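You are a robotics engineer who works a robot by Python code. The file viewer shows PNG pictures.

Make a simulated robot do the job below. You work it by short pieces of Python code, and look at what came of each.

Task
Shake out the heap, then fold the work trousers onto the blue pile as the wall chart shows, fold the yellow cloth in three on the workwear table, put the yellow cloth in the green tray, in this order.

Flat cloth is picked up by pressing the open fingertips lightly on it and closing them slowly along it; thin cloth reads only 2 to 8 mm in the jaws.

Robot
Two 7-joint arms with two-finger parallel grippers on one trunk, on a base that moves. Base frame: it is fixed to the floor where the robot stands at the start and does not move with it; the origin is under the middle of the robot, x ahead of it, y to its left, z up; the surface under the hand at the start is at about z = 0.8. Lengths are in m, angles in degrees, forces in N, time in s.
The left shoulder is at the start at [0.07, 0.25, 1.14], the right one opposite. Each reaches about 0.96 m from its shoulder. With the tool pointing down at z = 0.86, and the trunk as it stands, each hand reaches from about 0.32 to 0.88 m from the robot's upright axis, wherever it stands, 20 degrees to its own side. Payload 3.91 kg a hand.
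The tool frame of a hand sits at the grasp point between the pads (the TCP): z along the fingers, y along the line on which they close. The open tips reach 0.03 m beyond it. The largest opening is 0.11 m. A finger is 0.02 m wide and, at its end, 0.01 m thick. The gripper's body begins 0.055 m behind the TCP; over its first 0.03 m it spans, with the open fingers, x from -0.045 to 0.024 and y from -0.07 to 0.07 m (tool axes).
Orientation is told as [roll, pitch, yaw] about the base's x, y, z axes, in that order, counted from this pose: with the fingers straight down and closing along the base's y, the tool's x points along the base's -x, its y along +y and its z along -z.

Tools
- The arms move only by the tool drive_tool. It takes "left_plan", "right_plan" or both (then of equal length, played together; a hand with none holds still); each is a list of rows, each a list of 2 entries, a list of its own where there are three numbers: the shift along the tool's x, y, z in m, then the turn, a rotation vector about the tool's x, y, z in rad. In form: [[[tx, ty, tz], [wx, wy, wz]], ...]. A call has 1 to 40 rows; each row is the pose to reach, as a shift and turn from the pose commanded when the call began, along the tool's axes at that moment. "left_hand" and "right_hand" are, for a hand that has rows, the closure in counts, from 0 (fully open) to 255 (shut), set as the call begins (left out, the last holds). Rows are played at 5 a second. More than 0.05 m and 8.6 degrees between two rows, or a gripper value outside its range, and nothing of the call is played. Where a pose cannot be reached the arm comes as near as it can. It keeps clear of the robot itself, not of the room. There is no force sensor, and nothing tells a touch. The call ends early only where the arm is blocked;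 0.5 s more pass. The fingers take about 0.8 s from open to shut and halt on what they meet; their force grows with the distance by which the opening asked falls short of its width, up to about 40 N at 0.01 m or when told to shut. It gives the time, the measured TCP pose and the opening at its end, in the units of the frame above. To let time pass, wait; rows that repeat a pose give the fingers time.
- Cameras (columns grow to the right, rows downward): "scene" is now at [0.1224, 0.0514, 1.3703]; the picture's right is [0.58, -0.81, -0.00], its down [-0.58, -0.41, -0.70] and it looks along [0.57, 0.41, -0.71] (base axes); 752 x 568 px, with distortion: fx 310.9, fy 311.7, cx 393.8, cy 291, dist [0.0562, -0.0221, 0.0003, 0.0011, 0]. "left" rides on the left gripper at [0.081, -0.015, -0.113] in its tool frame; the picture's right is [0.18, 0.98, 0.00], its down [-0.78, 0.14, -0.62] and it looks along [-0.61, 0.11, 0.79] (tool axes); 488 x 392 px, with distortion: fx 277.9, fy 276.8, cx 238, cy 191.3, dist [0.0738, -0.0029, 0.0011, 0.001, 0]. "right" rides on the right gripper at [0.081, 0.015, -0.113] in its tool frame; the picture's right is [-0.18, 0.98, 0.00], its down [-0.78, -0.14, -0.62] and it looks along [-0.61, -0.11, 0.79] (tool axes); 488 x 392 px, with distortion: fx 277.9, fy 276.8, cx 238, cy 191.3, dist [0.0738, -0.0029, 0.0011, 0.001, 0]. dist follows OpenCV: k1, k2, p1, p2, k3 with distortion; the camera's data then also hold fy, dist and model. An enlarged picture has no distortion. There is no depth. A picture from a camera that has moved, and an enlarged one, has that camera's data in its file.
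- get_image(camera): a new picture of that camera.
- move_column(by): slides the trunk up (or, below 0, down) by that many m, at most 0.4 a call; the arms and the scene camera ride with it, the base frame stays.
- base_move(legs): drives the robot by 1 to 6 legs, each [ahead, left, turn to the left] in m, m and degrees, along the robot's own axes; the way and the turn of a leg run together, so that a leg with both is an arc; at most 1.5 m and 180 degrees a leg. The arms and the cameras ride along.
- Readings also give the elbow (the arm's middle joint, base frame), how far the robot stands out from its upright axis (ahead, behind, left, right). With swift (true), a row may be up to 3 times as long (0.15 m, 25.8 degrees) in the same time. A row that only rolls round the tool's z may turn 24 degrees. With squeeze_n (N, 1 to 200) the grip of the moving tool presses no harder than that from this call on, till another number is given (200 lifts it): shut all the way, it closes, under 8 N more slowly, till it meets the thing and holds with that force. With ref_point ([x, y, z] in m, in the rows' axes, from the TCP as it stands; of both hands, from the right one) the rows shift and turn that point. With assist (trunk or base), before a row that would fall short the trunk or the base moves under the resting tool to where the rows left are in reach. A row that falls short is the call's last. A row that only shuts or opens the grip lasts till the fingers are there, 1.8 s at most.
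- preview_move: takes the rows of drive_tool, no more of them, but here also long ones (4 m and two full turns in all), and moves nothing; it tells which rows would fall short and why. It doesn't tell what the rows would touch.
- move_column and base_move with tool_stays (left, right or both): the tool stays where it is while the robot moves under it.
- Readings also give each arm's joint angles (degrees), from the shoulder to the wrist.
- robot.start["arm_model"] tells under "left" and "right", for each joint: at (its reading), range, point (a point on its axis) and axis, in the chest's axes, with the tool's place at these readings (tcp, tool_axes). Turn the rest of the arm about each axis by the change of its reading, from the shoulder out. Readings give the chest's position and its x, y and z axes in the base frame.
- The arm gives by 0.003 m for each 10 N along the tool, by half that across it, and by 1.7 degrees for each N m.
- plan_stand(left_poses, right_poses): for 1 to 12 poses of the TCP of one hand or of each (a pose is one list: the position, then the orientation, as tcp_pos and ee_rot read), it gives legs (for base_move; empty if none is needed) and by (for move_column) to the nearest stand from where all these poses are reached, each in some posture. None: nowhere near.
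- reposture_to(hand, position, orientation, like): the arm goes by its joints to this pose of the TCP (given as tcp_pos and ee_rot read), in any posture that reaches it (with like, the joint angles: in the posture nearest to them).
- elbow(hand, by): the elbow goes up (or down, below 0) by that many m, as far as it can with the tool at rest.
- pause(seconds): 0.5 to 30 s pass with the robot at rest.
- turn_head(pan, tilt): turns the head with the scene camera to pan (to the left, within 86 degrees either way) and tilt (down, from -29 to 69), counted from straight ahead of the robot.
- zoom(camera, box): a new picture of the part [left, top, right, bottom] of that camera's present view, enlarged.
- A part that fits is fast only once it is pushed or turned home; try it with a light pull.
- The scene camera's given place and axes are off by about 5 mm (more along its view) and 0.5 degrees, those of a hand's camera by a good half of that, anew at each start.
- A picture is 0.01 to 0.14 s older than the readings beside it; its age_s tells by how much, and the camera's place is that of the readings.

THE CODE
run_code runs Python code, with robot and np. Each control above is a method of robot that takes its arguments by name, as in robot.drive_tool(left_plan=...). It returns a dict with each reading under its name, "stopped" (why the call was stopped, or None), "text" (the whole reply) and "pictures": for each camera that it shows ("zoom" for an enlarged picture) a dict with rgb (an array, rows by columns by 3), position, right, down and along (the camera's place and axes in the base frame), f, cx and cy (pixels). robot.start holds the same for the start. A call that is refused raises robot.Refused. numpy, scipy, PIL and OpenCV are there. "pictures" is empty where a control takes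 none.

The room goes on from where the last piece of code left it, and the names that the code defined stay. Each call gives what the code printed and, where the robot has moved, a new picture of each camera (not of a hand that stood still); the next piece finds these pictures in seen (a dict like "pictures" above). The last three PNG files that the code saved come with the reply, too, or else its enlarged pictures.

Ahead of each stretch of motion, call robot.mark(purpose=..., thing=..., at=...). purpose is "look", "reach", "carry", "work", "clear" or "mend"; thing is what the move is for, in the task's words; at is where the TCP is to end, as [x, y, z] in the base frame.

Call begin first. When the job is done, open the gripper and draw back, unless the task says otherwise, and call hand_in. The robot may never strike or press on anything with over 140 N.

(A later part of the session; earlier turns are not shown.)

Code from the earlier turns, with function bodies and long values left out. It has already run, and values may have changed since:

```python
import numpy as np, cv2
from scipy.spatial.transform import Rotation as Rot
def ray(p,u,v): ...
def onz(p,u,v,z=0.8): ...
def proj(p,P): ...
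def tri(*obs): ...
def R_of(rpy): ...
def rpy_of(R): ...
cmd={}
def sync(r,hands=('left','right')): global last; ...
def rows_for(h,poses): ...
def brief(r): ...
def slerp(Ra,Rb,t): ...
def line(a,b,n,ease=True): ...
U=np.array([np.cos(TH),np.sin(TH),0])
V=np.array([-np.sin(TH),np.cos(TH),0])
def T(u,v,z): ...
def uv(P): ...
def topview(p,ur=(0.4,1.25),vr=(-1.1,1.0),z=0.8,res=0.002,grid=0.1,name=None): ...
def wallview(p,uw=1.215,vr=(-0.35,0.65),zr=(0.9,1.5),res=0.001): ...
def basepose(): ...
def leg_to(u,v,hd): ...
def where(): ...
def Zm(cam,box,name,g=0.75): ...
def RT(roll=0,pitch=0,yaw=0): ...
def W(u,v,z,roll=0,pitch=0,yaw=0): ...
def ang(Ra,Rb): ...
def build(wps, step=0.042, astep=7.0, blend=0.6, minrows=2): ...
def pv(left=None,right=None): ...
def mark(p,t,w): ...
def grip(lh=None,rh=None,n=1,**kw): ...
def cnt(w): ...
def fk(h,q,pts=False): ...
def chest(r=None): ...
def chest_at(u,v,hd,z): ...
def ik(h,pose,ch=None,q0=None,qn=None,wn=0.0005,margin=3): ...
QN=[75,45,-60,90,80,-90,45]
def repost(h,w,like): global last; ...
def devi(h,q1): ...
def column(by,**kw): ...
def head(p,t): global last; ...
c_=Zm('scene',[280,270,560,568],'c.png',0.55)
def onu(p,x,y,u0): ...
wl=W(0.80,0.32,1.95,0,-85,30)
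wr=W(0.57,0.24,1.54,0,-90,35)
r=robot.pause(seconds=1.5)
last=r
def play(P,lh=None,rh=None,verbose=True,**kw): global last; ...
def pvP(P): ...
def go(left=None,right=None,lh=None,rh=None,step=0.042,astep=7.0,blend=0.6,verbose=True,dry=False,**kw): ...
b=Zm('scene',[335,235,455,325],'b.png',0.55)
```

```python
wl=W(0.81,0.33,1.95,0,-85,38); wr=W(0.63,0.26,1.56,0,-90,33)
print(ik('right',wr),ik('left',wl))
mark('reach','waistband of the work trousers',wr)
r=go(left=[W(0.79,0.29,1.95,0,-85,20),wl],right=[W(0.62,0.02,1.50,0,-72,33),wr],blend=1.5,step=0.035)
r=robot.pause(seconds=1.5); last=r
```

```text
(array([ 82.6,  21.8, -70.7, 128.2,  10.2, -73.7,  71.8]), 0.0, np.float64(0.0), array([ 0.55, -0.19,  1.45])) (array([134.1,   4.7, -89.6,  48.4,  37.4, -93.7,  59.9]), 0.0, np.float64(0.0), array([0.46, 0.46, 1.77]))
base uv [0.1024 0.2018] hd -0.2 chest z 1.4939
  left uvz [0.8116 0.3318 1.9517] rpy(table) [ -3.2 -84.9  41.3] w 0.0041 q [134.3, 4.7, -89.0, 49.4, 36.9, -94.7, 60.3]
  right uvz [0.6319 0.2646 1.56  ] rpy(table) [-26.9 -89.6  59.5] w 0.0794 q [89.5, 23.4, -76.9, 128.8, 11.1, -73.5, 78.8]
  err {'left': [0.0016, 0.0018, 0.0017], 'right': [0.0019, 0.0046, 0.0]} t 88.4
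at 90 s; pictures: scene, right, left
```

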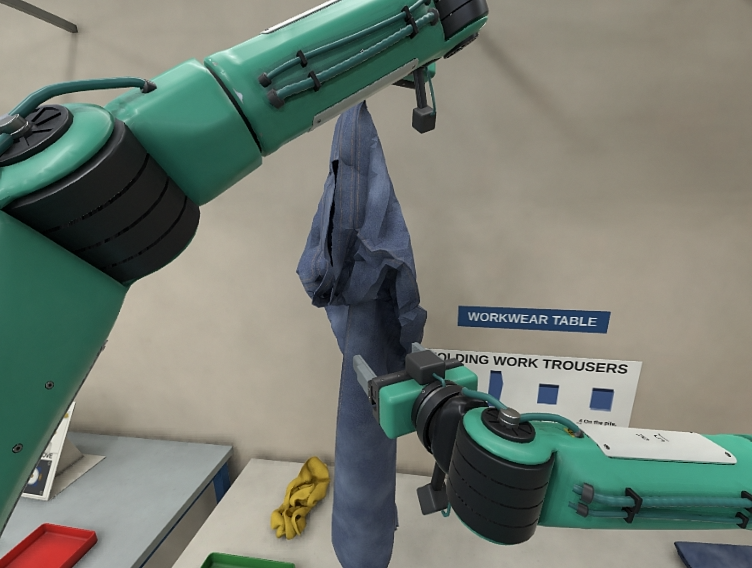

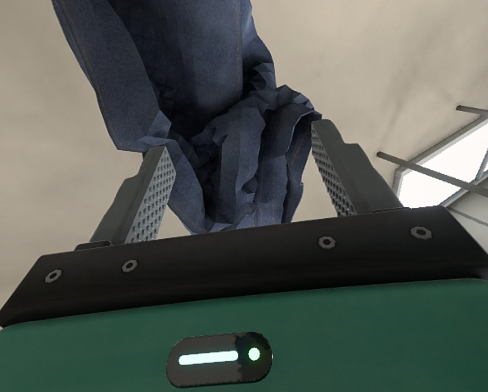

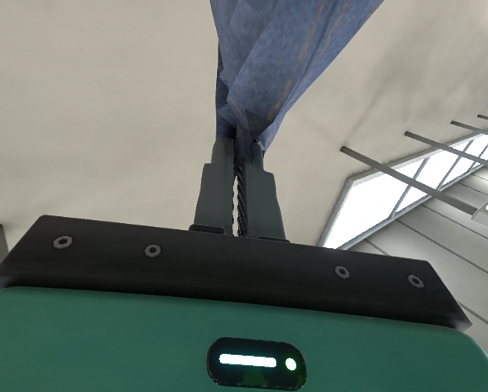

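```python
S10=seen['scene']; R10=seen['right']
a=Zm('scene',[270,150,430,330],'a.png',0.55)
b=Zm('scene',[280,235,380,315],'b.png',0.55)
c_=Zm('right',[210,70,350,230],'c.png',0.45)
```

```text
at 96 s; pictures: a.png, b.png, c.png
```

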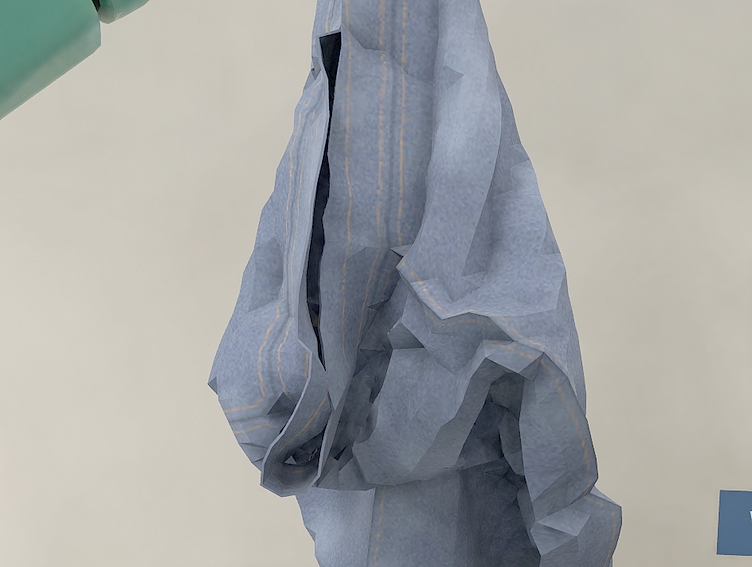

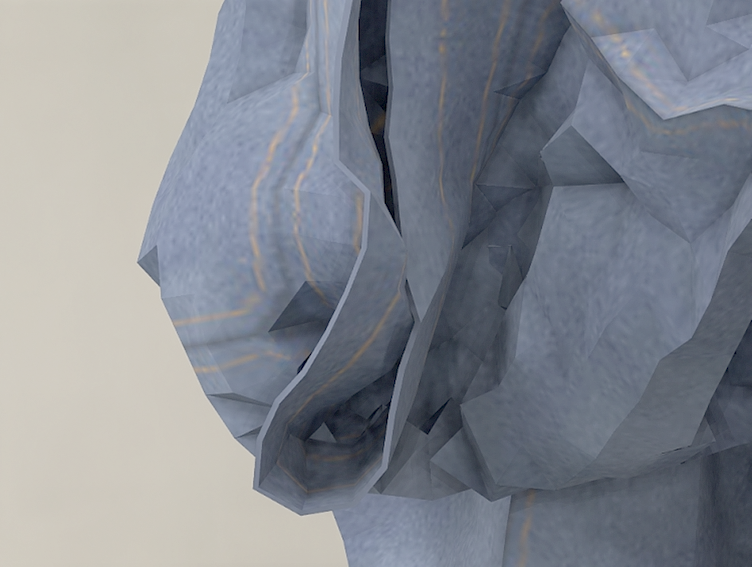

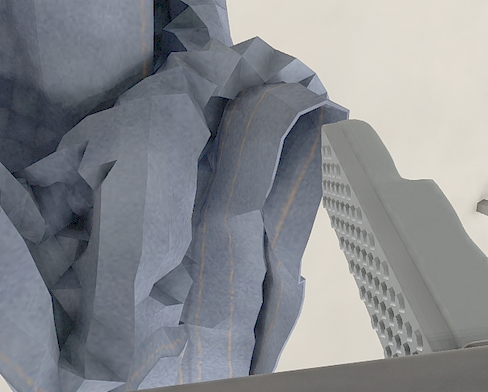

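```python
for n,p1,p2 in [('cornerL',(255,488),(348,113)),('bottom',(300,513),(326,102)),('cornerR',(378,490),(284,136)),('kink',(368,193),(303,280)),('cross',(405,262),(262,212))]:
    X,e=tri((b,*p1),(c_,*p2)); print(n,uv(X),np.round(e,4))
B10,C10=b,c_
def epi(p1,xy,p2,u0=0.65,u1=0.9):
    return [proj(p2,T(*onu(p1,*xy,u)))[0].round(0).tolist() for u in np.linspace(u0,u1,6)]
for xy in [(255,488),(378,490),(368,193),(305,365),(270,330)]: print(xy,epi(b,xy,c_))
print(uv(b['position']))
```

```text
cornerL [0.7276 0.4165 1.6117] [0.0042 0.0042]
bottom [0.7315 0.4076 1.6046] [0.0043 0.0043]
cornerR [0.7334 0.3874 1.6116] [0.0029 0.0029]
kink [0.726  0.3852 1.6832] [0.005 0.005]
cross [0.7574 0.3886 1.6606] [0.0055 0.0055]
(255, 488) [[426.0, 289.0], [362.0, 178.0], [311.0, 92.0], [271.0, 22.0], [237.0, -35.0], [210.0, -83.0]]
(378, 490) [[375.0, 323.0], [309.0, 208.0], [257.0, 118.0], [216.0, 46.0], [182.0, -13.0], [153.0, -62.0]]
(368, 193) [[368.0, 439.0], [311.0, 337.0], [265.0, 258.0], [229.0, 194.0], [199.0, 142.0], [174.0, 98.0]]
(305, 365) [[399.0, 358.0], [337.0, 251.0], [289.0, 168.0], [251.0, 101.0], [219.0, 46.0], [192.0, -0.0]]
(270, 330) [[410.0, 362.0], [350.0, 258.0], [303.0, 177.0], [265.0, 111.0], [234.0, 58.0], [208.0, 13.0]]
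[0.2551 0.2114 1.7726]
at 96 s; pictures: none, as the robot has not moved
```

```python
def rollz(R,a): return R@Rot.from_euler('z',a,degrees=True).as_matrix()
Rg=rollz(RT(0,-95,22),24)
E=T(0.728,0.402,1.641)
pg=E+Rg[:,1]*0.008+Rg[:,2]*0.005
pre=(pg-Rg[:,2]*0.06,Rg)
print(uv(pg),ik('right',(pg,Rg)))
mark('reach','waistband of the work trousers',pg)
r=go(right=[(pre[0]-Rg[:,2]*0.03-V*0.02,Rg),pre],rh=cnt(0.032),step=0.03,blend=1.0)
a=Zm('scene',[270,230,400,340],'a.png',0.55)
c_=Zm('right',[150,60,330,230],'c.png',0.45)
```

```text
[0.7296 0.4105 1.6447] (array([ 91. ,  -3.7, -71. ,  92.1,   2.1, -73.4,  95.6]), 0.0, np.float64(0.0), array([ 0.57, -0.01,  1.51]))
base uv [0.1023 0.2018] hd -0.2 chest z 1.495
  left uvz [0.8106 0.3311 1.9502] rpy(table) [ -3.7 -84.8  41.6] w 0.0041 q [134.5, 4.7, -89.5, 49.5, 37.4, -94.7, 60.6]
  right uvz [0.6768 0.3911 1.6391] rpy(table) [101.6 -65.8 -78.7] w 0.0324 q [89.8, -1.9, -70.0, 103.3, 1.9, -82.6, 94.7]
  err {'right': [0.0026, 0.003, -0.0003]} t 98.8
at 100 s; pictures: scene, right, a.png, c.png
```

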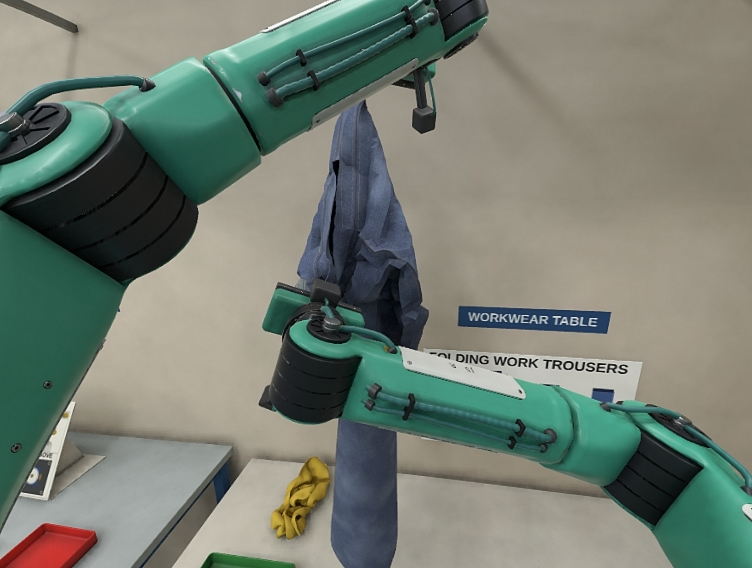

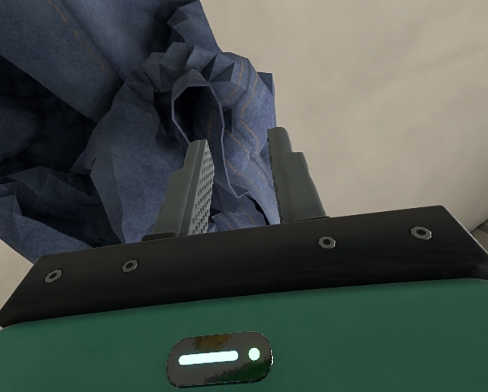

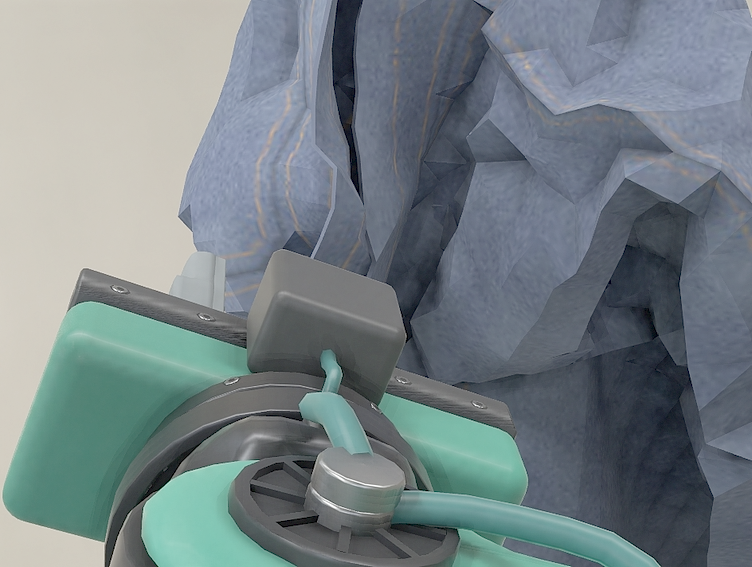

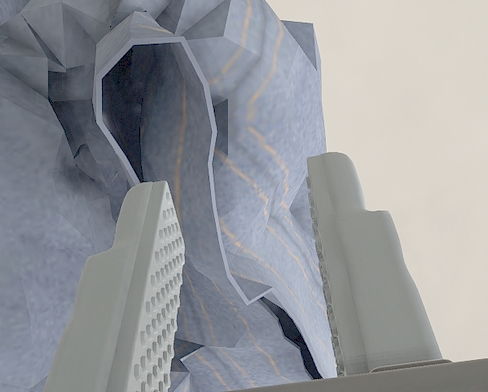

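```python
def tool(h): return np.array(last[h+'_tcp_pos']),R_of(last[h+'_ee_rot'])
p,R=tool('right')
for n,p1,p2,p3 in [('cornerL',(348,113),(182,40),(255,488)),('bottom',(326,102),(132,43),(300,513)),('cornerR',(284,136),(97,112),(378,490)),('kink',(303,280),(248,302),(368,193))]:
    X,e=tri((C10,*p1),(c_,*p2)); X2,e2=tri((B10,*p3),(c_,*p2)); print(n,R.T@(X-p),np.round(e,4),R.T@(X2-p),np.round(e2,4))
def ontool(pic,x,y,h,zt):
    p,R=tool(h); o,w=ray(pic,x,y); o=R.T@(o-p); w=R.T@w; return o+w*(zt-o[2])/w[2]
for xy in [(168,183),(310,158)]: print('tip',ontool(c_,*xy,'right',0.03))
for xy in [(213,130),(212,170),(225,272)]: print('edge',ontool(c_,*xy,'right',0.055))
```

```text
cornerL [ 0.0361 -0.0072  0.0522] [0.0017 0.0017] [ 0.0332 -0.0115  0.0693] [0.0018 0.0018]
bottom [ 0.0385 -0.0192  0.0507] [0.0011 0.0011] [ 0.0353 -0.0242  0.0679] [0.0012 0.0012]
cornerR [ 0.0226 -0.0329  0.0503] [0.0019 0.0019] [ 0.0209 -0.0379  0.0612] [0.0017 0.0017]
kink [-0.0409 -0.004   0.0443] [0.001 0.001] [-0.0484 -0.0079  0.0553] [0.0023 0.0023]
tip [ 0.0114 -0.0155  0.03  ]
tip [0.0119 0.0195 0.03  ]
edge [ 0.0125 -0.0048  0.055 ]
edge [ 0.0009 -0.0075  0.055 ]
edge [-0.0346 -0.0107  0.055 ]
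at 100 s; pictures: none, as the robot has not moved
```

```python
def rel(h,x=0,y=0,z=0): p,R=cmd[h]; return (p+R@np.array([x,y,z]),R)
r=go(right=[rel('right',0.003,0.002,0.02),rel('right',0.002,0.002,0.063)],step=0.018)
c_=Zm('right',[150,60,330,230],'c.png',0.45)
```

```text
base uv [0.1023 0.2018] hd -0.2 chest z 1.4919
  left uvz [0.8106 0.3312 1.9502] rpy(table) [ -3.9 -84.9  41.8] w 0.0041 q [134.7, 4.6, -89.7, 49.1, 37.7, -94.5, 60.4]
  right uvz [0.7343 0.4185 1.6433] rpy(table) [101.6 -65.8 -78.7] w 0.0319 q [91.0, -4.3, -70.4, 91.4, 2.0, -73.5, 94.9]
  err {'right': [0.0028, 0.0044, -0.0006]} t 105.4
at 106 s; pictures: scene, right, c.png
```

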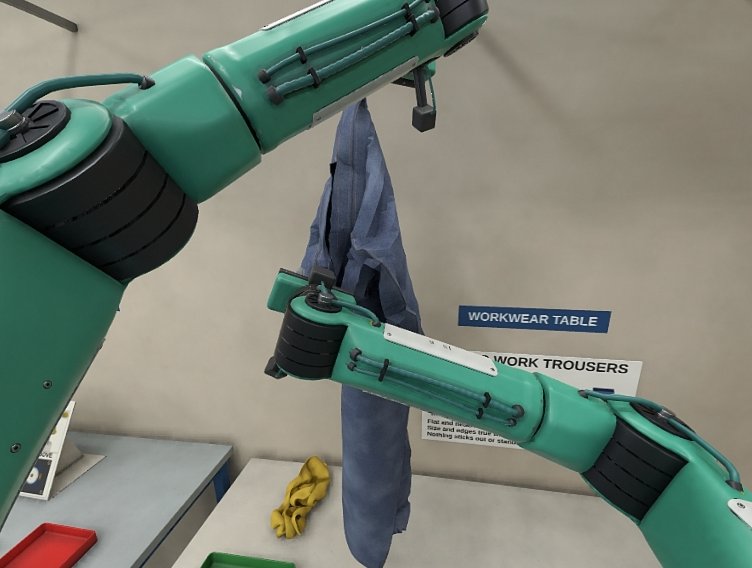

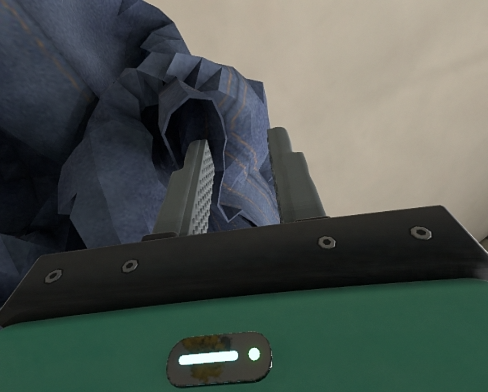

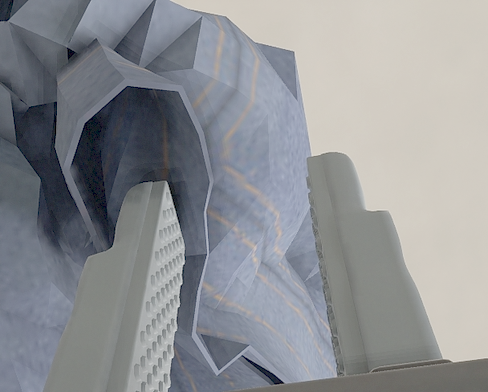

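```python
r=go(right=[rel('right',0.002,-0.010,0.004),rel('right',0.002,-0.014,0.028)],step=0.012)
c_=Zm('right',[150,60,330,230],'c.png',0.45)
```

```text
base uv [0.1023 0.2018] hd -0.2 chest z 1.4895
  left uvz [0.8103 0.3312 1.9504] rpy(table) [ -3.9 -84.9  41.8] w 0.0041 q [134.8, 4.3, -89.7, 48.6, 37.8, -94.3, 60.1]
  right uvz [0.764  0.4162 1.6387] rpy(table) [101.6 -65.8 -78.8] w 0.0319 q [90.9, -4.1, -70.7, 87.1, 2.0, -68.9, 95.0]
  err {'right': [0.0016, 0.0025, -0.0002]} t 110.9
at 112 s; pictures: scene, right, c.png
```

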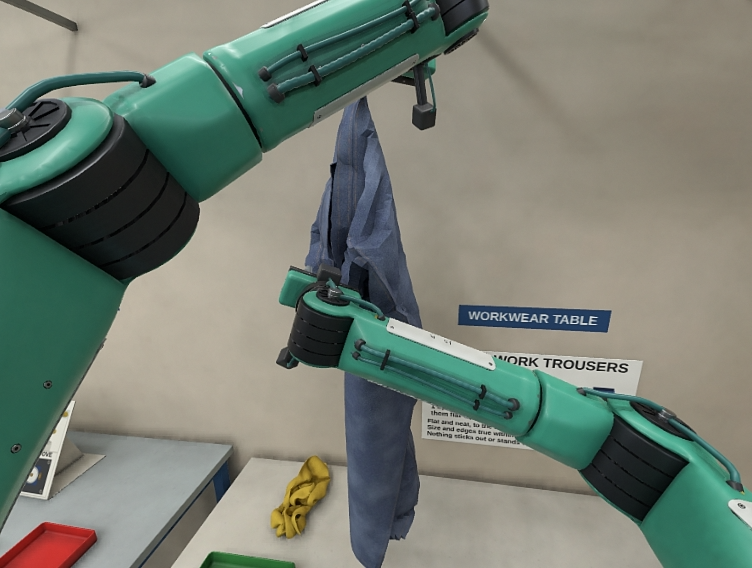

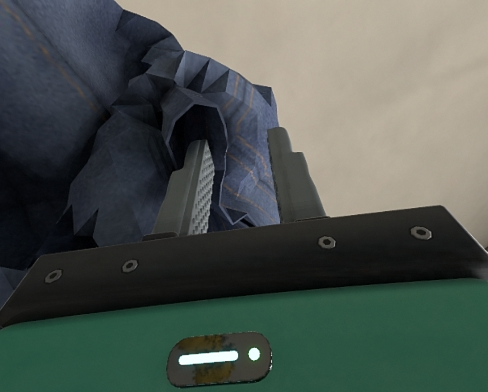

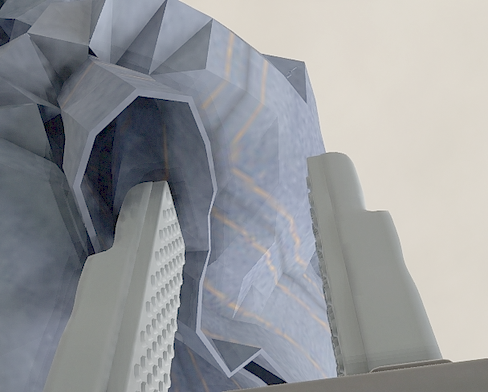

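```python
for zt in (0.0,0.01,0.02,0.03,0.04,0.05):
    A=ontool(c_,190,97,'right',zt); K=ontool(c_,235,375,'right',zt-0.008); Bt=ontool(c_,135,96,'right',zt); CR=ontool(c_,76,188,'right',zt-0.002)
    print(zt,A,K,CR,np.linalg.norm(A-K).round(4),np.linalg.norm(A-CR).round(4))
a=Zm('scene',[270,150,430,330],'a.png',0.55)
```

```text
0.0 [ 0.0403 -0.0007  0.    ] [-0.0208 -0.0039 -0.008 ] [ 0.0277 -0.0258 -0.002 ] 0.0617 0.0282
0.01 [ 0.0368 -0.0021  0.01  ] [-0.0304 -0.0058  0.002 ] [ 0.023  -0.0295  0.008 ] 0.0678 0.0308
0.02 [ 0.0333 -0.0036  0.02  ] [-0.04   -0.0077  0.012 ] [ 0.0182 -0.0333  0.018 ] 0.0739 0.0334
0.03 [ 0.0298 -0.005   0.03  ] [-0.0497 -0.0095  0.022 ] [ 0.0135 -0.037   0.028 ] 0.08 0.0359
0.04 [ 0.0263 -0.0065  0.04  ] [-0.0593 -0.0114  0.032 ] [ 0.0088 -0.0408  0.038 ] 0.0861 0.0385
0.05 [ 0.0228 -0.0079  0.05  ] [-0.0689 -0.0133  0.042 ] [ 0.0041 -0.0445  0.048 ] 0.0922 0.0411
at 115 s; pictures: a.png
```

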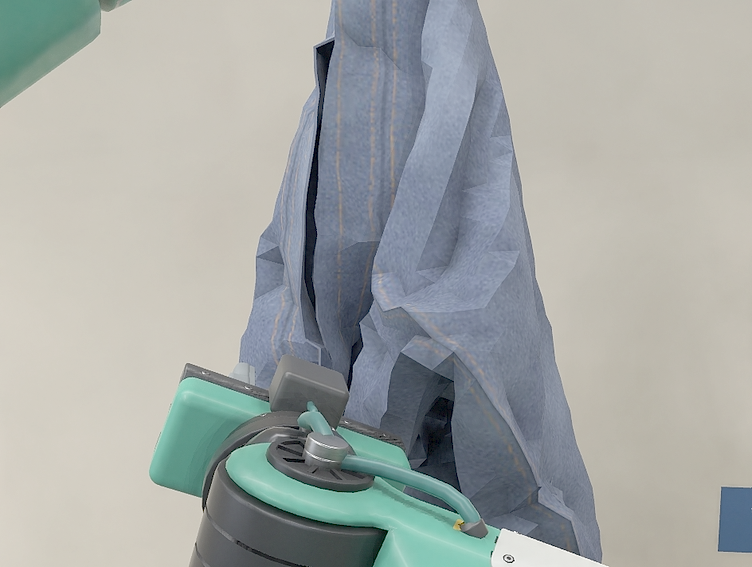

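```python
def pivot(pose,pt,rv,shift=(0,0,0)):
    p,R=pose; pt=np.array(pt,float); R2=R@Rot.from_rotvec(rv,degrees=True).as_matrix()
    return (p+R@pt-R2@pt+R@np.array(shift,float),R2)
pt=(0,-0.021,0.03)
w1=pivot(cmd['right'],pt,[15,0,0],(0.004,-0.003,-0.008)); w2=pivot(cmd['right'],pt,[32,0,0],(0.008,-0.003,-0.008))
r=go(right=[w1,w2],step=0.015,astep=6)
c_=Zm('right',[150,60,330,230],'c.png',0.45)
```

```text
base uv [0.1023 0.2018] hd -0.2 chest z 1.4941
  left uvz [0.8109 0.3306 1.95  ] rpy(table) [ -3.4 -84.8  41.2] w 0.0041 q [134.6, 4.6, -89.8, 49.4, 37.7, -94.6, 60.6]
  right uvz [0.7675 0.43   1.6359] rpy(table) [ 69.8 -65.5 -79. ] w 0.0325 q [96.3, -20.7, -68.8, 65.7, 3.6, -96.9, 94.1]
  err {'right': [0.0022, 0.002, -0.0003]} t 120.3
at 121 s; pictures: scene, right, c.png
```

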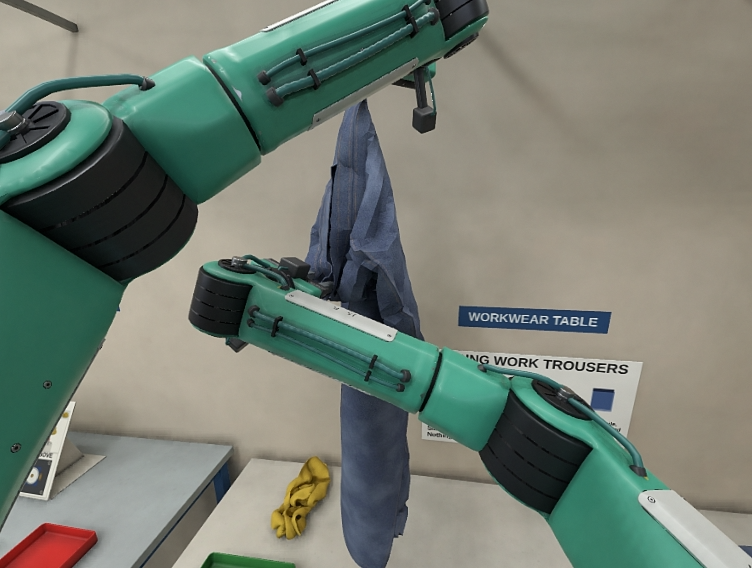

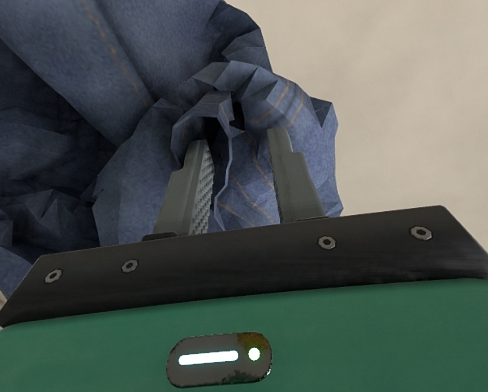

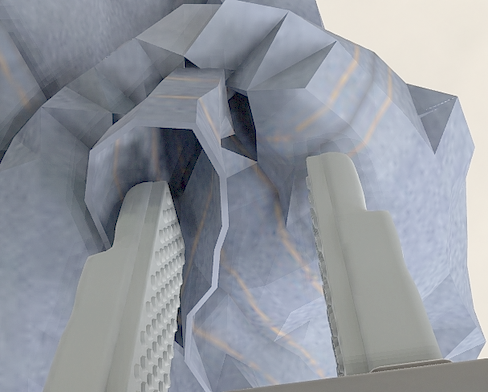

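```python
r=go(right=[rel('right',0,-0.003,0.016)],rh=cnt(0.016),step=0.005,verbose=False)
r=grip(rh=255)
c_=Zm('right',[150,60,330,230],'c.png',0.45)
```

```text
base uv [0.1023 0.2018] hd -0.2 chest z 1.4899
  left uvz [0.8107 0.334  1.9508] rpy(table) [ -3.8 -84.8  41.8] w 0.0041 q [134.9, 4.1, -89.7, 48.1, 37.8, -94.1, 59.9]
  right uvz [0.7833 0.4263 1.6316] rpy(table) [ 69.4 -65.8 -78.5] w 0.002 q [97.3, -19.8, -69.8, 64.2, 5.4, -94.8, 94.5]
  err {'right': [0.0028, 0.0031, -0.0012]} t 126.5
at 127 s; pictures: scene, right, c.png
```

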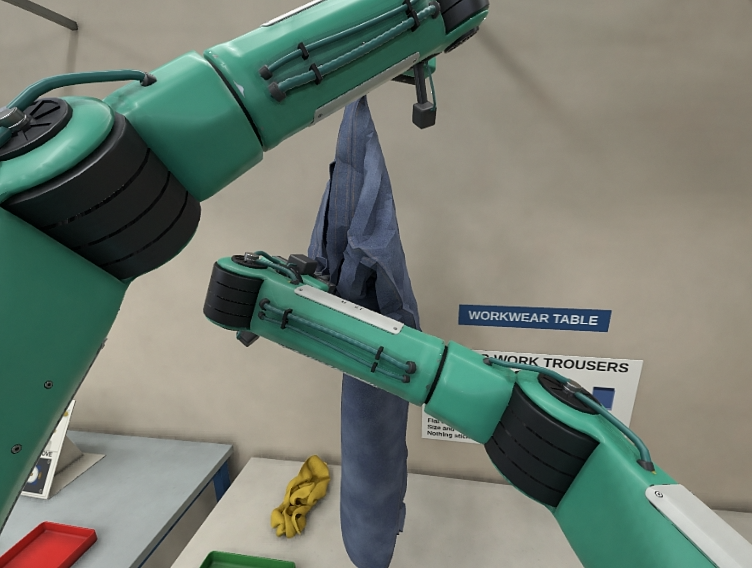

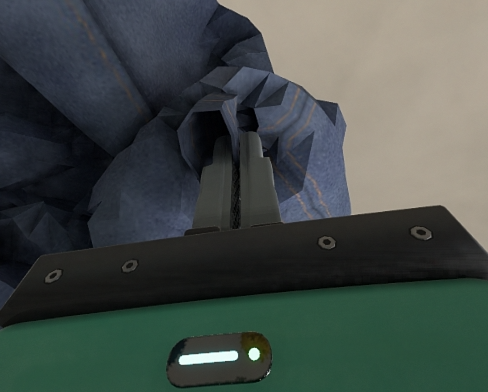

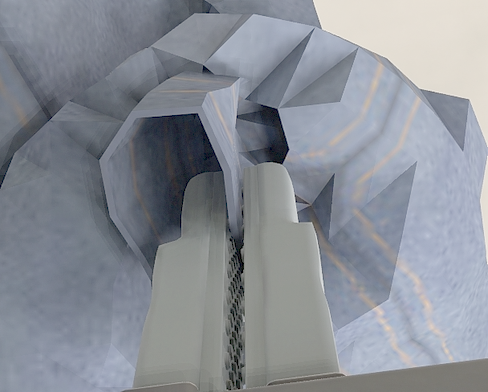

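```python
Lw=[(T(0.79,0.35,1.95),rollz(RT(0,-85,15),15)),(T(0.76,0.37,1.94),rollz(RT(0,-85,-15),40)),(T(0.73,0.39,1.93),rollz(RT(0,-85,-45),65))]
Rw=[(T(0.73,0.27,1.64),rollz(RT(0,-92,12),-45)),(T(0.71,0.10,1.74),rollz(RT(0,-85,18),-115)),(T(0.72,0.025,1.92),rollz(RT(0,-70,15),-178))]
for h,L in(('left',Lw),('right',Rw)):
    q=last[h+'_joint angles']
    for w in L:
        o=ik(h,w,q0=q); q=o[0]; print(h,o)
print([np.linalg.norm(a[0]+0.02*a[1][:,2]-b[0]-0.015*b[1][:,2]).round(3) for a,b in zip(Lw,Rw)])
mark('work','work trousers',Rw[-1])
r=go(left=Lw,right=Rw,blend=2,astep=7.5)
head(0,12)
```

```text
left (array([134.5,  19.7, -83.9,  68.3,  47.4, -81.6,  41.5]), 0.0, np.float64(0.0), array([0.45, 0.56, 1.76]))
left (array([130. ,  34.4, -74.8,  79.9,  67.3, -62.3,  -0. ]), 0.0, np.float64(0.0), array([0.43, 0.66, 1.71]))
left (array([117. ,  39.2, -54.9,  77.6,  96.7, -59.1, -58.3]), 0.0, np.float64(0.0), array([0.46, 0.69, 1.65]))
right (array([111.5,  15.6, -90.3, 107.8,  19.1, -80. ,  46.4]), 0.0, np.float64(0.0), array([ 0.54, -0.14,  1.63]))
right (array([ 137.6,   41. , -102.9,  113.9,   49.1,  -52.8,  -33.8]), 0.0, np.float64(0.0), array([ 0.39, -0.3 ,  1.72]))
right (array([ 142. ,   34.8,  -88.1,   78.8,   88. ,  -69.6, -141.2]), 0.0, np.float64(0.0), array([ 0.38, -0.26,  1.76]))
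[np.float64(0.325), np.float64(0.333), np.float64(0.348)]
right hand would fall short: row 25, 26 (row 25: joint 6, 7 at its end (1 is at the shoulder); short by 0.004 m and 51.0 degrees; another posture of the arm reaches the last pose; with assist the robot looks for a place from which the rows are in reach)
Traceback (most recent call last):
  File "code40", line 10, in <module>
    r=go(left=Lw,right=Rw,blend=2,astep=7.5)
  File "code29", line 36, in go
    print(t); raise RuntimeError('not in reach; nothing moved')
              ^^^^^^^^^^^^^^^^^^^^^^^^^^^^^^^^^^^^^^^^^^^^^^^^^
RuntimeError: not in reach; nothing moved
at 128 s; pictures: scene
```

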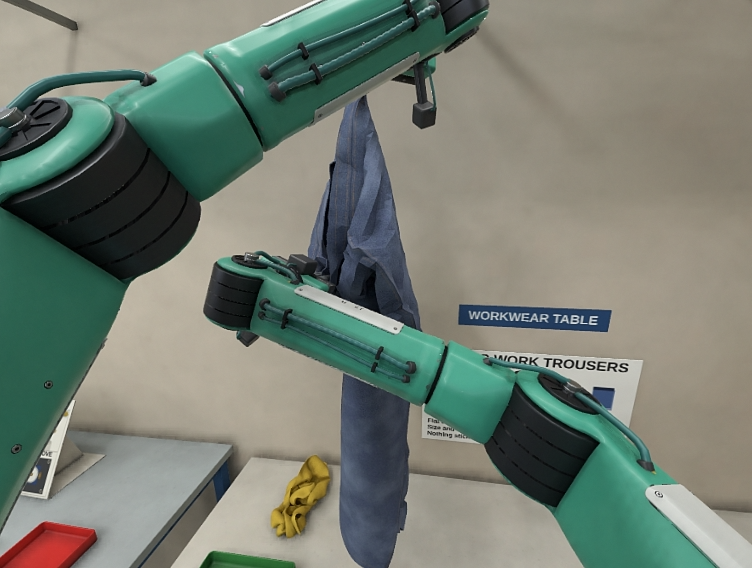

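```python
def rows_for(h,poses):
    p0,Rr=cmd[h]; out=[]; prev=np.zeros(3)
    for p,R in poses:
        w=Rot.from_matrix(Rr.T@R).as_rotvec(); n=np.linalg.norm(w)
        if n>1e-6:
            alt=w*(n-2*np.pi)/n
            if np.linalg.norm(alt-prev)<np.linalg.norm(w-prev): w=alt
        prev=w; out.append([(Rr.T@(p-p0)).tolist(),w.tolist()])
    return out
r=go(left=Lw,right=Rw,blend=2,astep=7.5)
head(0,12)
```

```text
base uv [0.1023 0.2018] hd -0.2 chest z 1.4907
  left uvz [0.7295 0.3876 1.9307] rpy(table) [  84.9  -24.9 -133.4] w 0.0035 q [122.1, 41.5, -64.1, 78.2, 103.1, -53.9, -59.3]
  right uvz [0.7199 0.0314 1.9211] rpy(table) [  -6.    69.7 -170.8] w 0.002 q [150.9, 33.7, -102.6, 78.8, 97.7, -61.6, -141.4]
  err {'left': [-0.0005, -0.0024, 0.0007], 'right': [-0.0001, 0.0064, 0.0011]} t 136.4
at 138 s; pictures: scene, right, left
```

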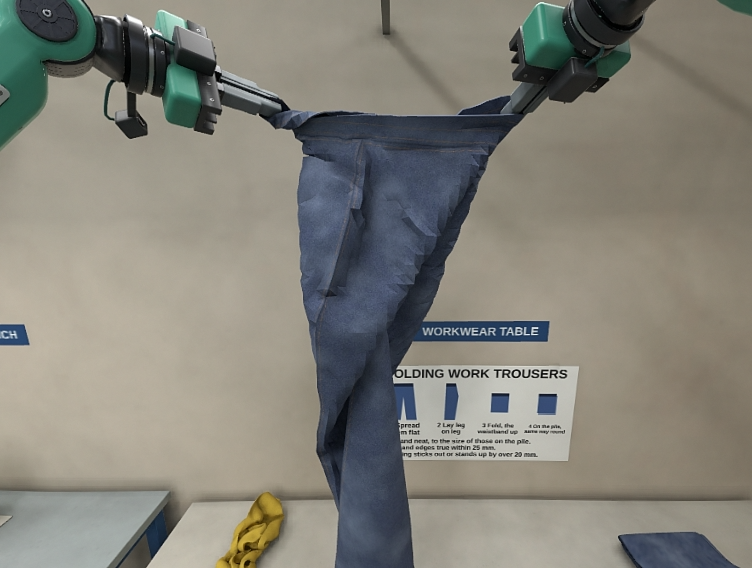

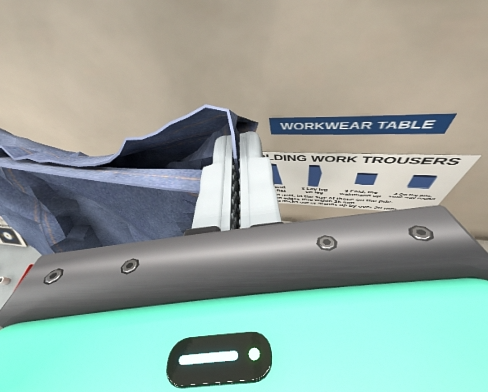

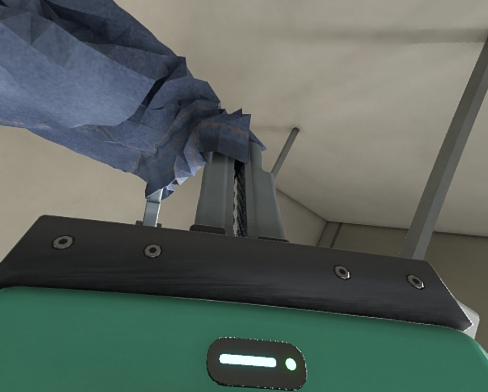

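```python
S11=seen['scene']
a=Zm('scene',[240,80,400,200],'a.png',0.55)
b=Zm('scene',[250,80,560,400],'b.png',0.55)
c_=Zm('scene',[260,280,520,568],'c.png',0.55)
```

```text
at 143 s; pictures: a.png, b.png, c.png
```

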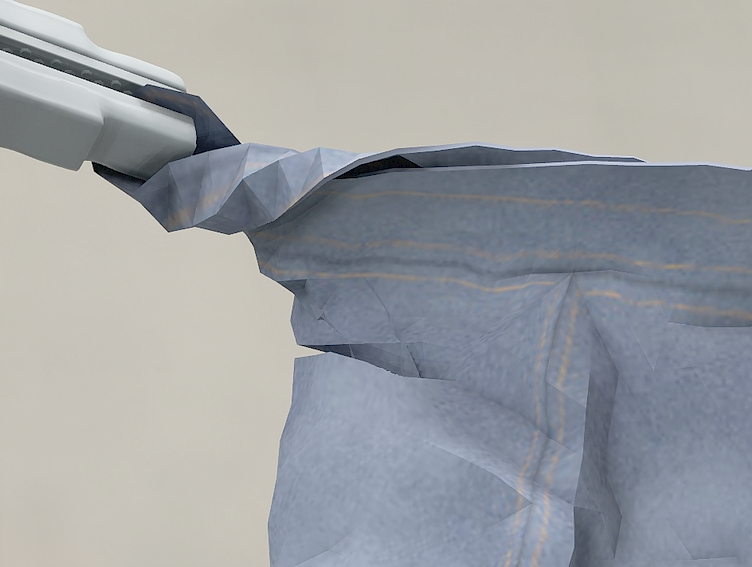

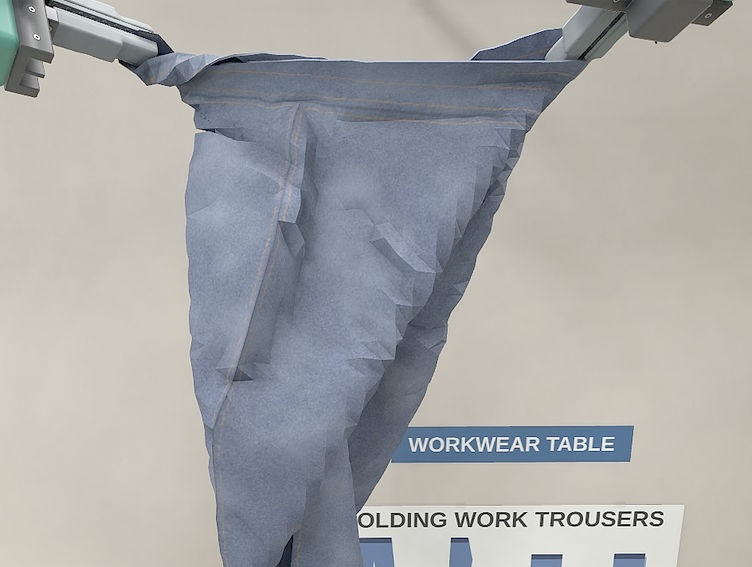

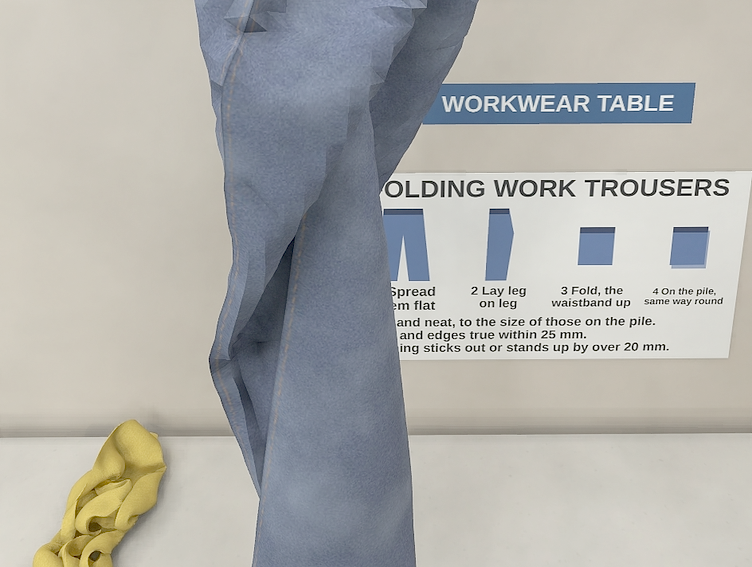

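```python
a=Zm('scene',[280,250,440,400],'a.png',0.5)
b=Zm('scene',[290,370,430,520],'b.png',0.5)
c_=Zm('scene',[380,90,540,290],'c.png',0.5)
for xy in [(360,142),(325,295),(313,330),(318,450),(388,330),(400,365),(495,150),(300,135)]: print(xy,onu(S11,*xy,0.73))
```

```text
(360, 142) [0.73   0.2464 1.8846]
(325, 295) [0.73   0.3066 1.6648]
(313, 330) [0.73   0.3283 1.6074]
(318, 450) [0.73   0.3302 1.3901]
(388, 330) [0.73   0.2081 1.6072]
(400, 365) [0.73   0.1886 1.547 ]
(495, 150) [0.73   0.0569 1.8736]
(300, 135) [0.73   0.3296 1.8929]
at 148 s; pictures: a.png, b.png, c.png
```

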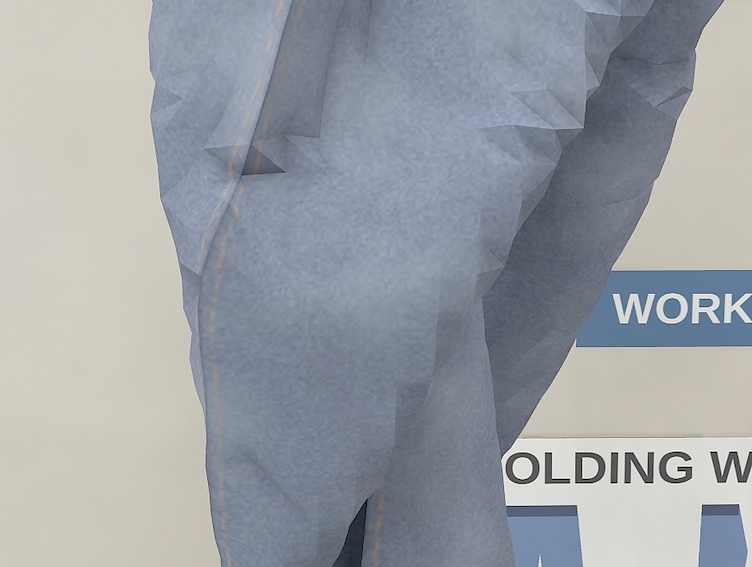

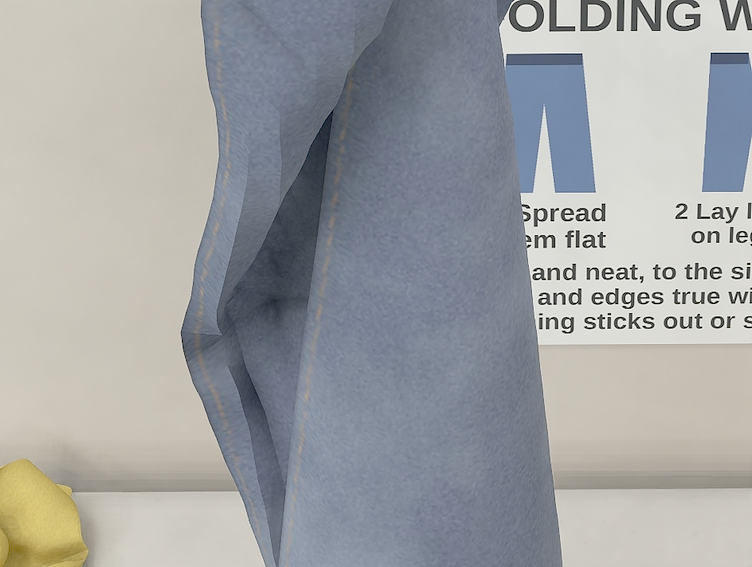

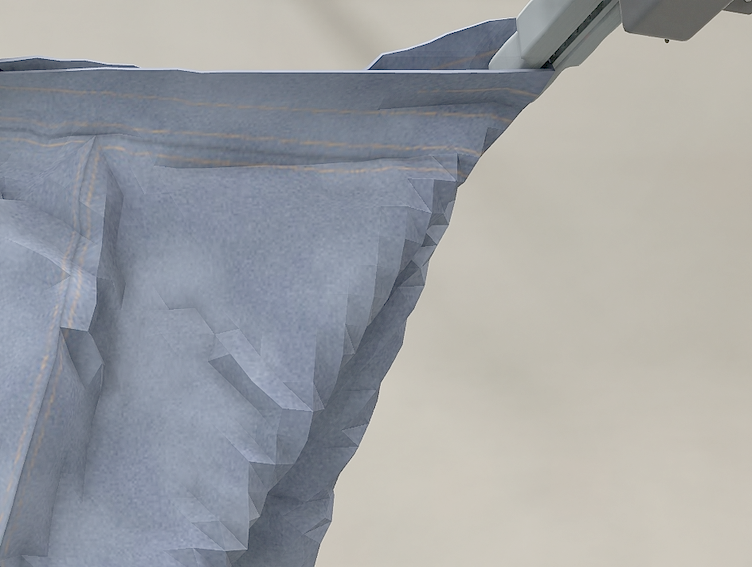

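```python
Lw=[(T(0.73,0.38,1.80),rollz(RT(0,-88,-35),35)),(T(0.72,0.27,1.68),rollz(RT(0,-90,-25),0))]
Rw=[(T(0.74,0.06,1.93),rollz(RT(0,-76,8),-184)),(T(0.76,0.10,1.94),rollz(RT(0,-82,0),-190))]
for h,L in(('left',Lw),('right',Rw)):
    q=last[h+'_joint angles']
    for w in L:
        o=ik(h,w,q0=q); q=o[0]; print(h,o)
mark('mend','waistband of the work trousers',Lw[-1])
r=go(left=Lw,right=Rw,blend=2,verbose=False)
r=grip(lh=cnt(0.04),verbose=False)
r=go(left=[(T(0.62,0.27,1.70),RT(0,-90,-30))])
last=robot.pause(seconds=1.5)
```

```text
left (array([108.6,  50.9, -63.5, 103. ,  73.7, -45.8,  -2.7]), 0.0, np.float64(0.0), array([0.42, 0.75, 1.58]))
left (array([ 87.3,  35.5, -54.4, 118.5,  31. , -65.9,  56.2]), 0.0, np.float64(0.0), array([0.51, 0.66, 1.49]))
right (array([ 151.7,   27.7, -106.4,   77.7,   87.1,  -58.9, -134.8]), 0.0, np.float64(0.0), array([ 0.35, -0.22,  1.81]))
right (array([ 152.3,   19.3, -110.5,   74. ,   77.5,  -59.5, -128.5]), 0.0, np.float64(0.0), array([ 0.36, -0.17,  1.83]))
base uv [0.1023 0.2018] hd -0.2 chest z 1.4914
  left uvz [0.6188 0.2683 1.6998] rpy(table) [-131.8  -89.8  102. ] w 0.0403 q [103.9, 43.2, -64.0, 130.6, 40.2, -66.9, 69.7]
  right uvz [0.7621 0.1034 1.9395] rpy(table) [  47.9   76.6 -131.4] w 0.002 q [152.5, 19.2, -110.6, 73.5, 78.8, -59.7, -129.3]
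  err {'left': [-0.0012, -0.0017, -0.0002]} t 154.6
at 157 s; pictures: scene, right, left
```

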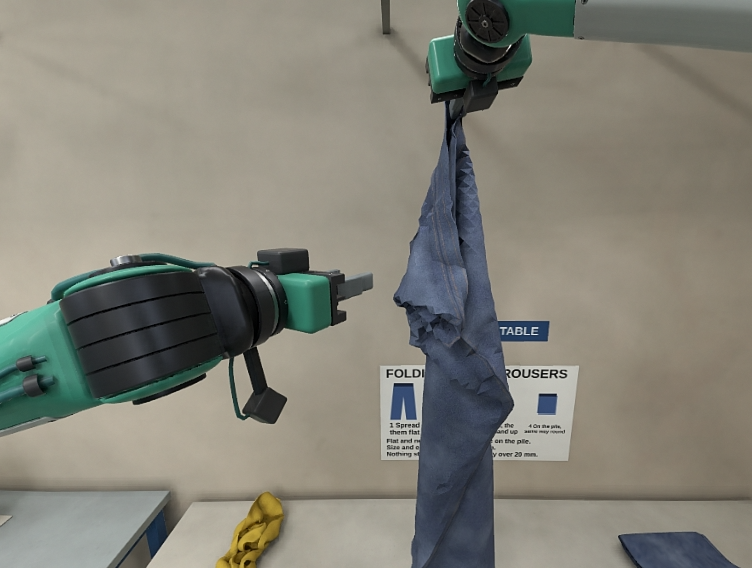

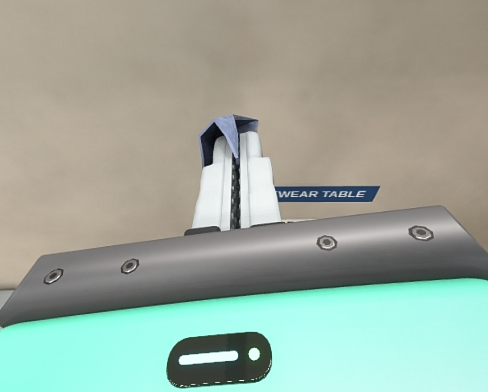

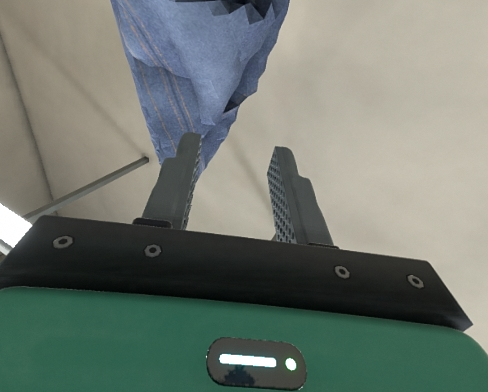

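```python
S12=seen['scene']; L12=seen['left']
a=Zm('scene',[370,90,530,270],'a.png',0.5)
b=Zm('scene',[370,225,540,385],'b.png',0.5)
c_=Zm('left',[90,0,310,190],'c.png',0.7)
```

```text
at 162 s; pictures: a.png, b.png, c.png
```

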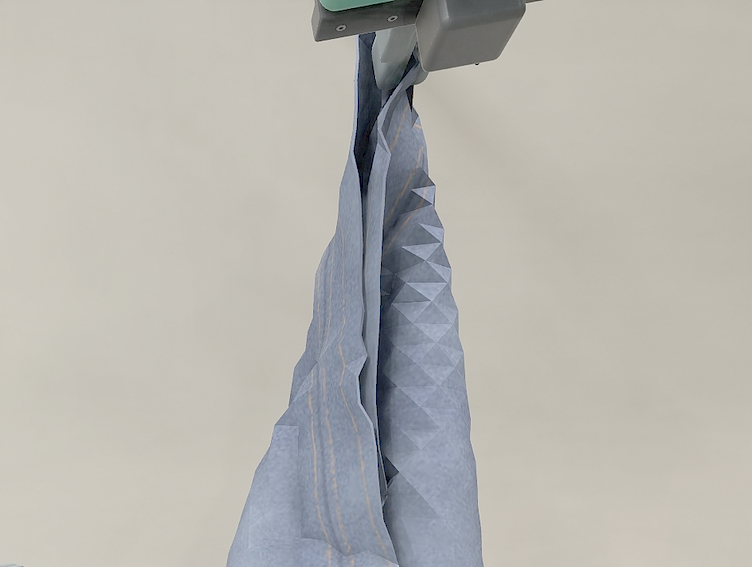

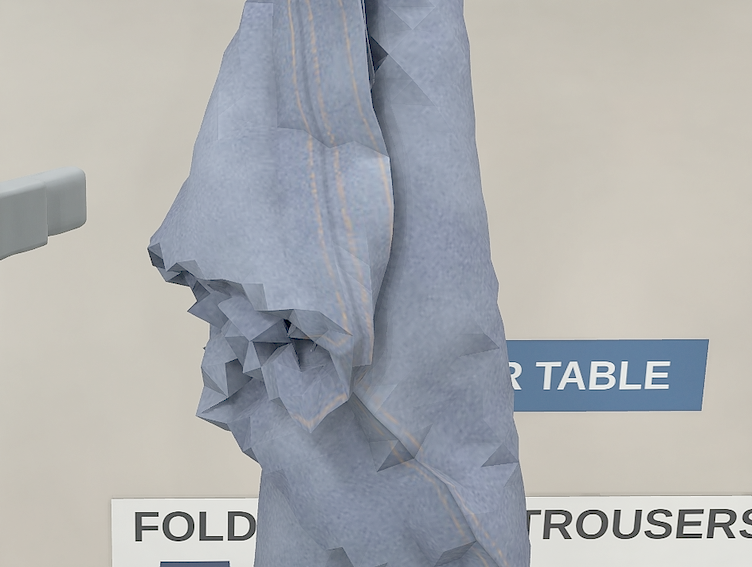

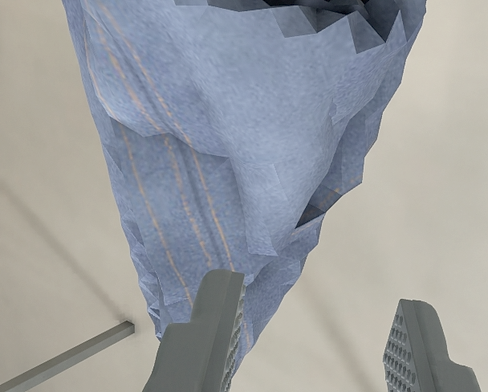

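```python
Rw=[(T(0.77,-0.03,1.94),rollz(RT(0,-82,-48),-215))]
Lw=[(T(0.62,0.08,1.72),RT(0,-92,-22))]
for h,L in(('left',Lw),('right',Rw)):
    q=last[h+'_joint angles']
    for w in L:
        o=ik(h,w,q0=q); q=o[0]; print(h,o)
mark('reach','waistband of the work trousers',Lw[-1])
r=go(left=Lw,right=Rw,step=0.03,astep=5)
last=robot.pause(seconds=2)
```

```text
left (array([111.6,  10.8, -73. , 113.4,  26.7, -86. ,  80.6]), 0.0, np.float64(0.0), array([0.54, 0.5 , 1.64]))
right (array([ 153.6,    8.2, -129.5,   59.6,   72.5,  -88.2, -142.3]), 0.0, np.float64(0.0), array([ 0.36, -0.1 ,  1.84]))
base uv [0.1024 0.2018] hd -0.2 chest z 1.4912
  left uvz [0.6206 0.0779 1.7203] rpy(table) [-172.6  -87.8  150.4] w 0.0403 q [111.3, 10.0, -72.2, 113.3, 26.4, -86.8, 80.2]
  right uvz [ 0.7709 -0.0289  1.9412] rpy(table) [  76.    54.4 -149.4] w 0.002 q [151.2, 10.2, -122.9, 59.5, 66.7, -91.6, -143.7]
  err {'left': [0.0006, -0.0021, 0.0003], 'right': [0.0009, 0.0011, 0.0012]} t 165.9
at 168 s; pictures: scene, right, left
```

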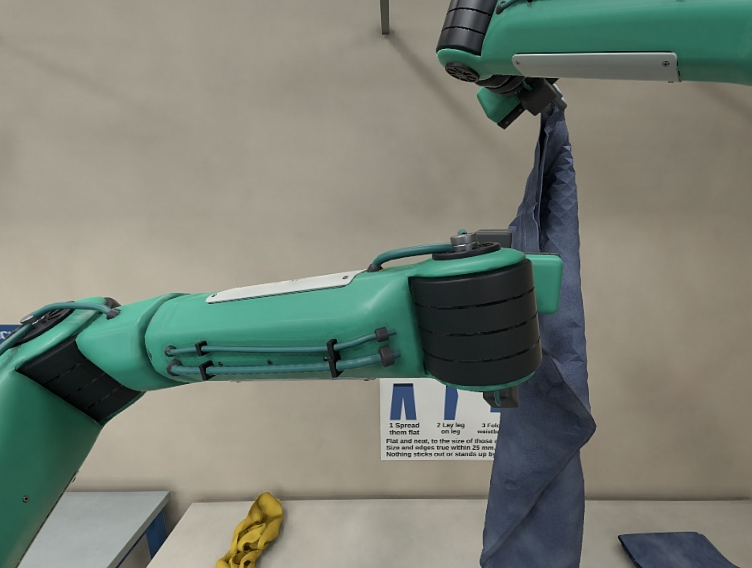

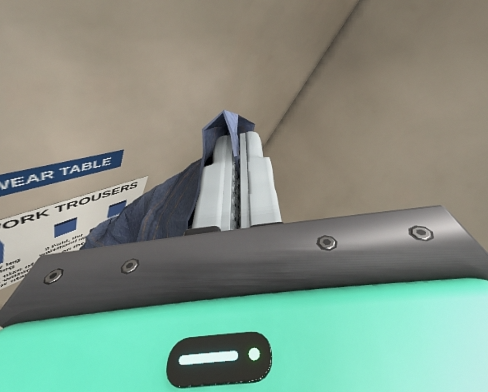

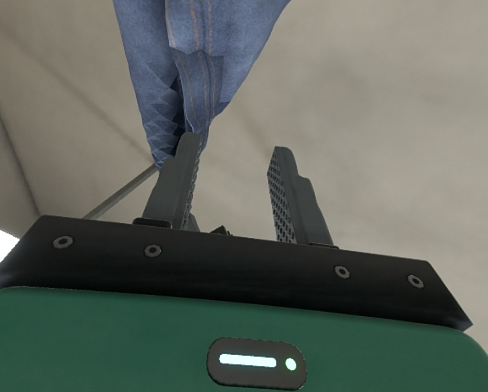

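```python
S13=seen['scene']; L13=seen['left']
a=Zm('scene',[480,100,620,260],'a.png',0.5)
c_=Zm('left',[110,0,290,170],'c.png',0.7)
b=Zm('scene',[420,330,660,568],'b.png',0.5)
```

```text
at 173 s; pictures: a.png, c.png, b.png
```

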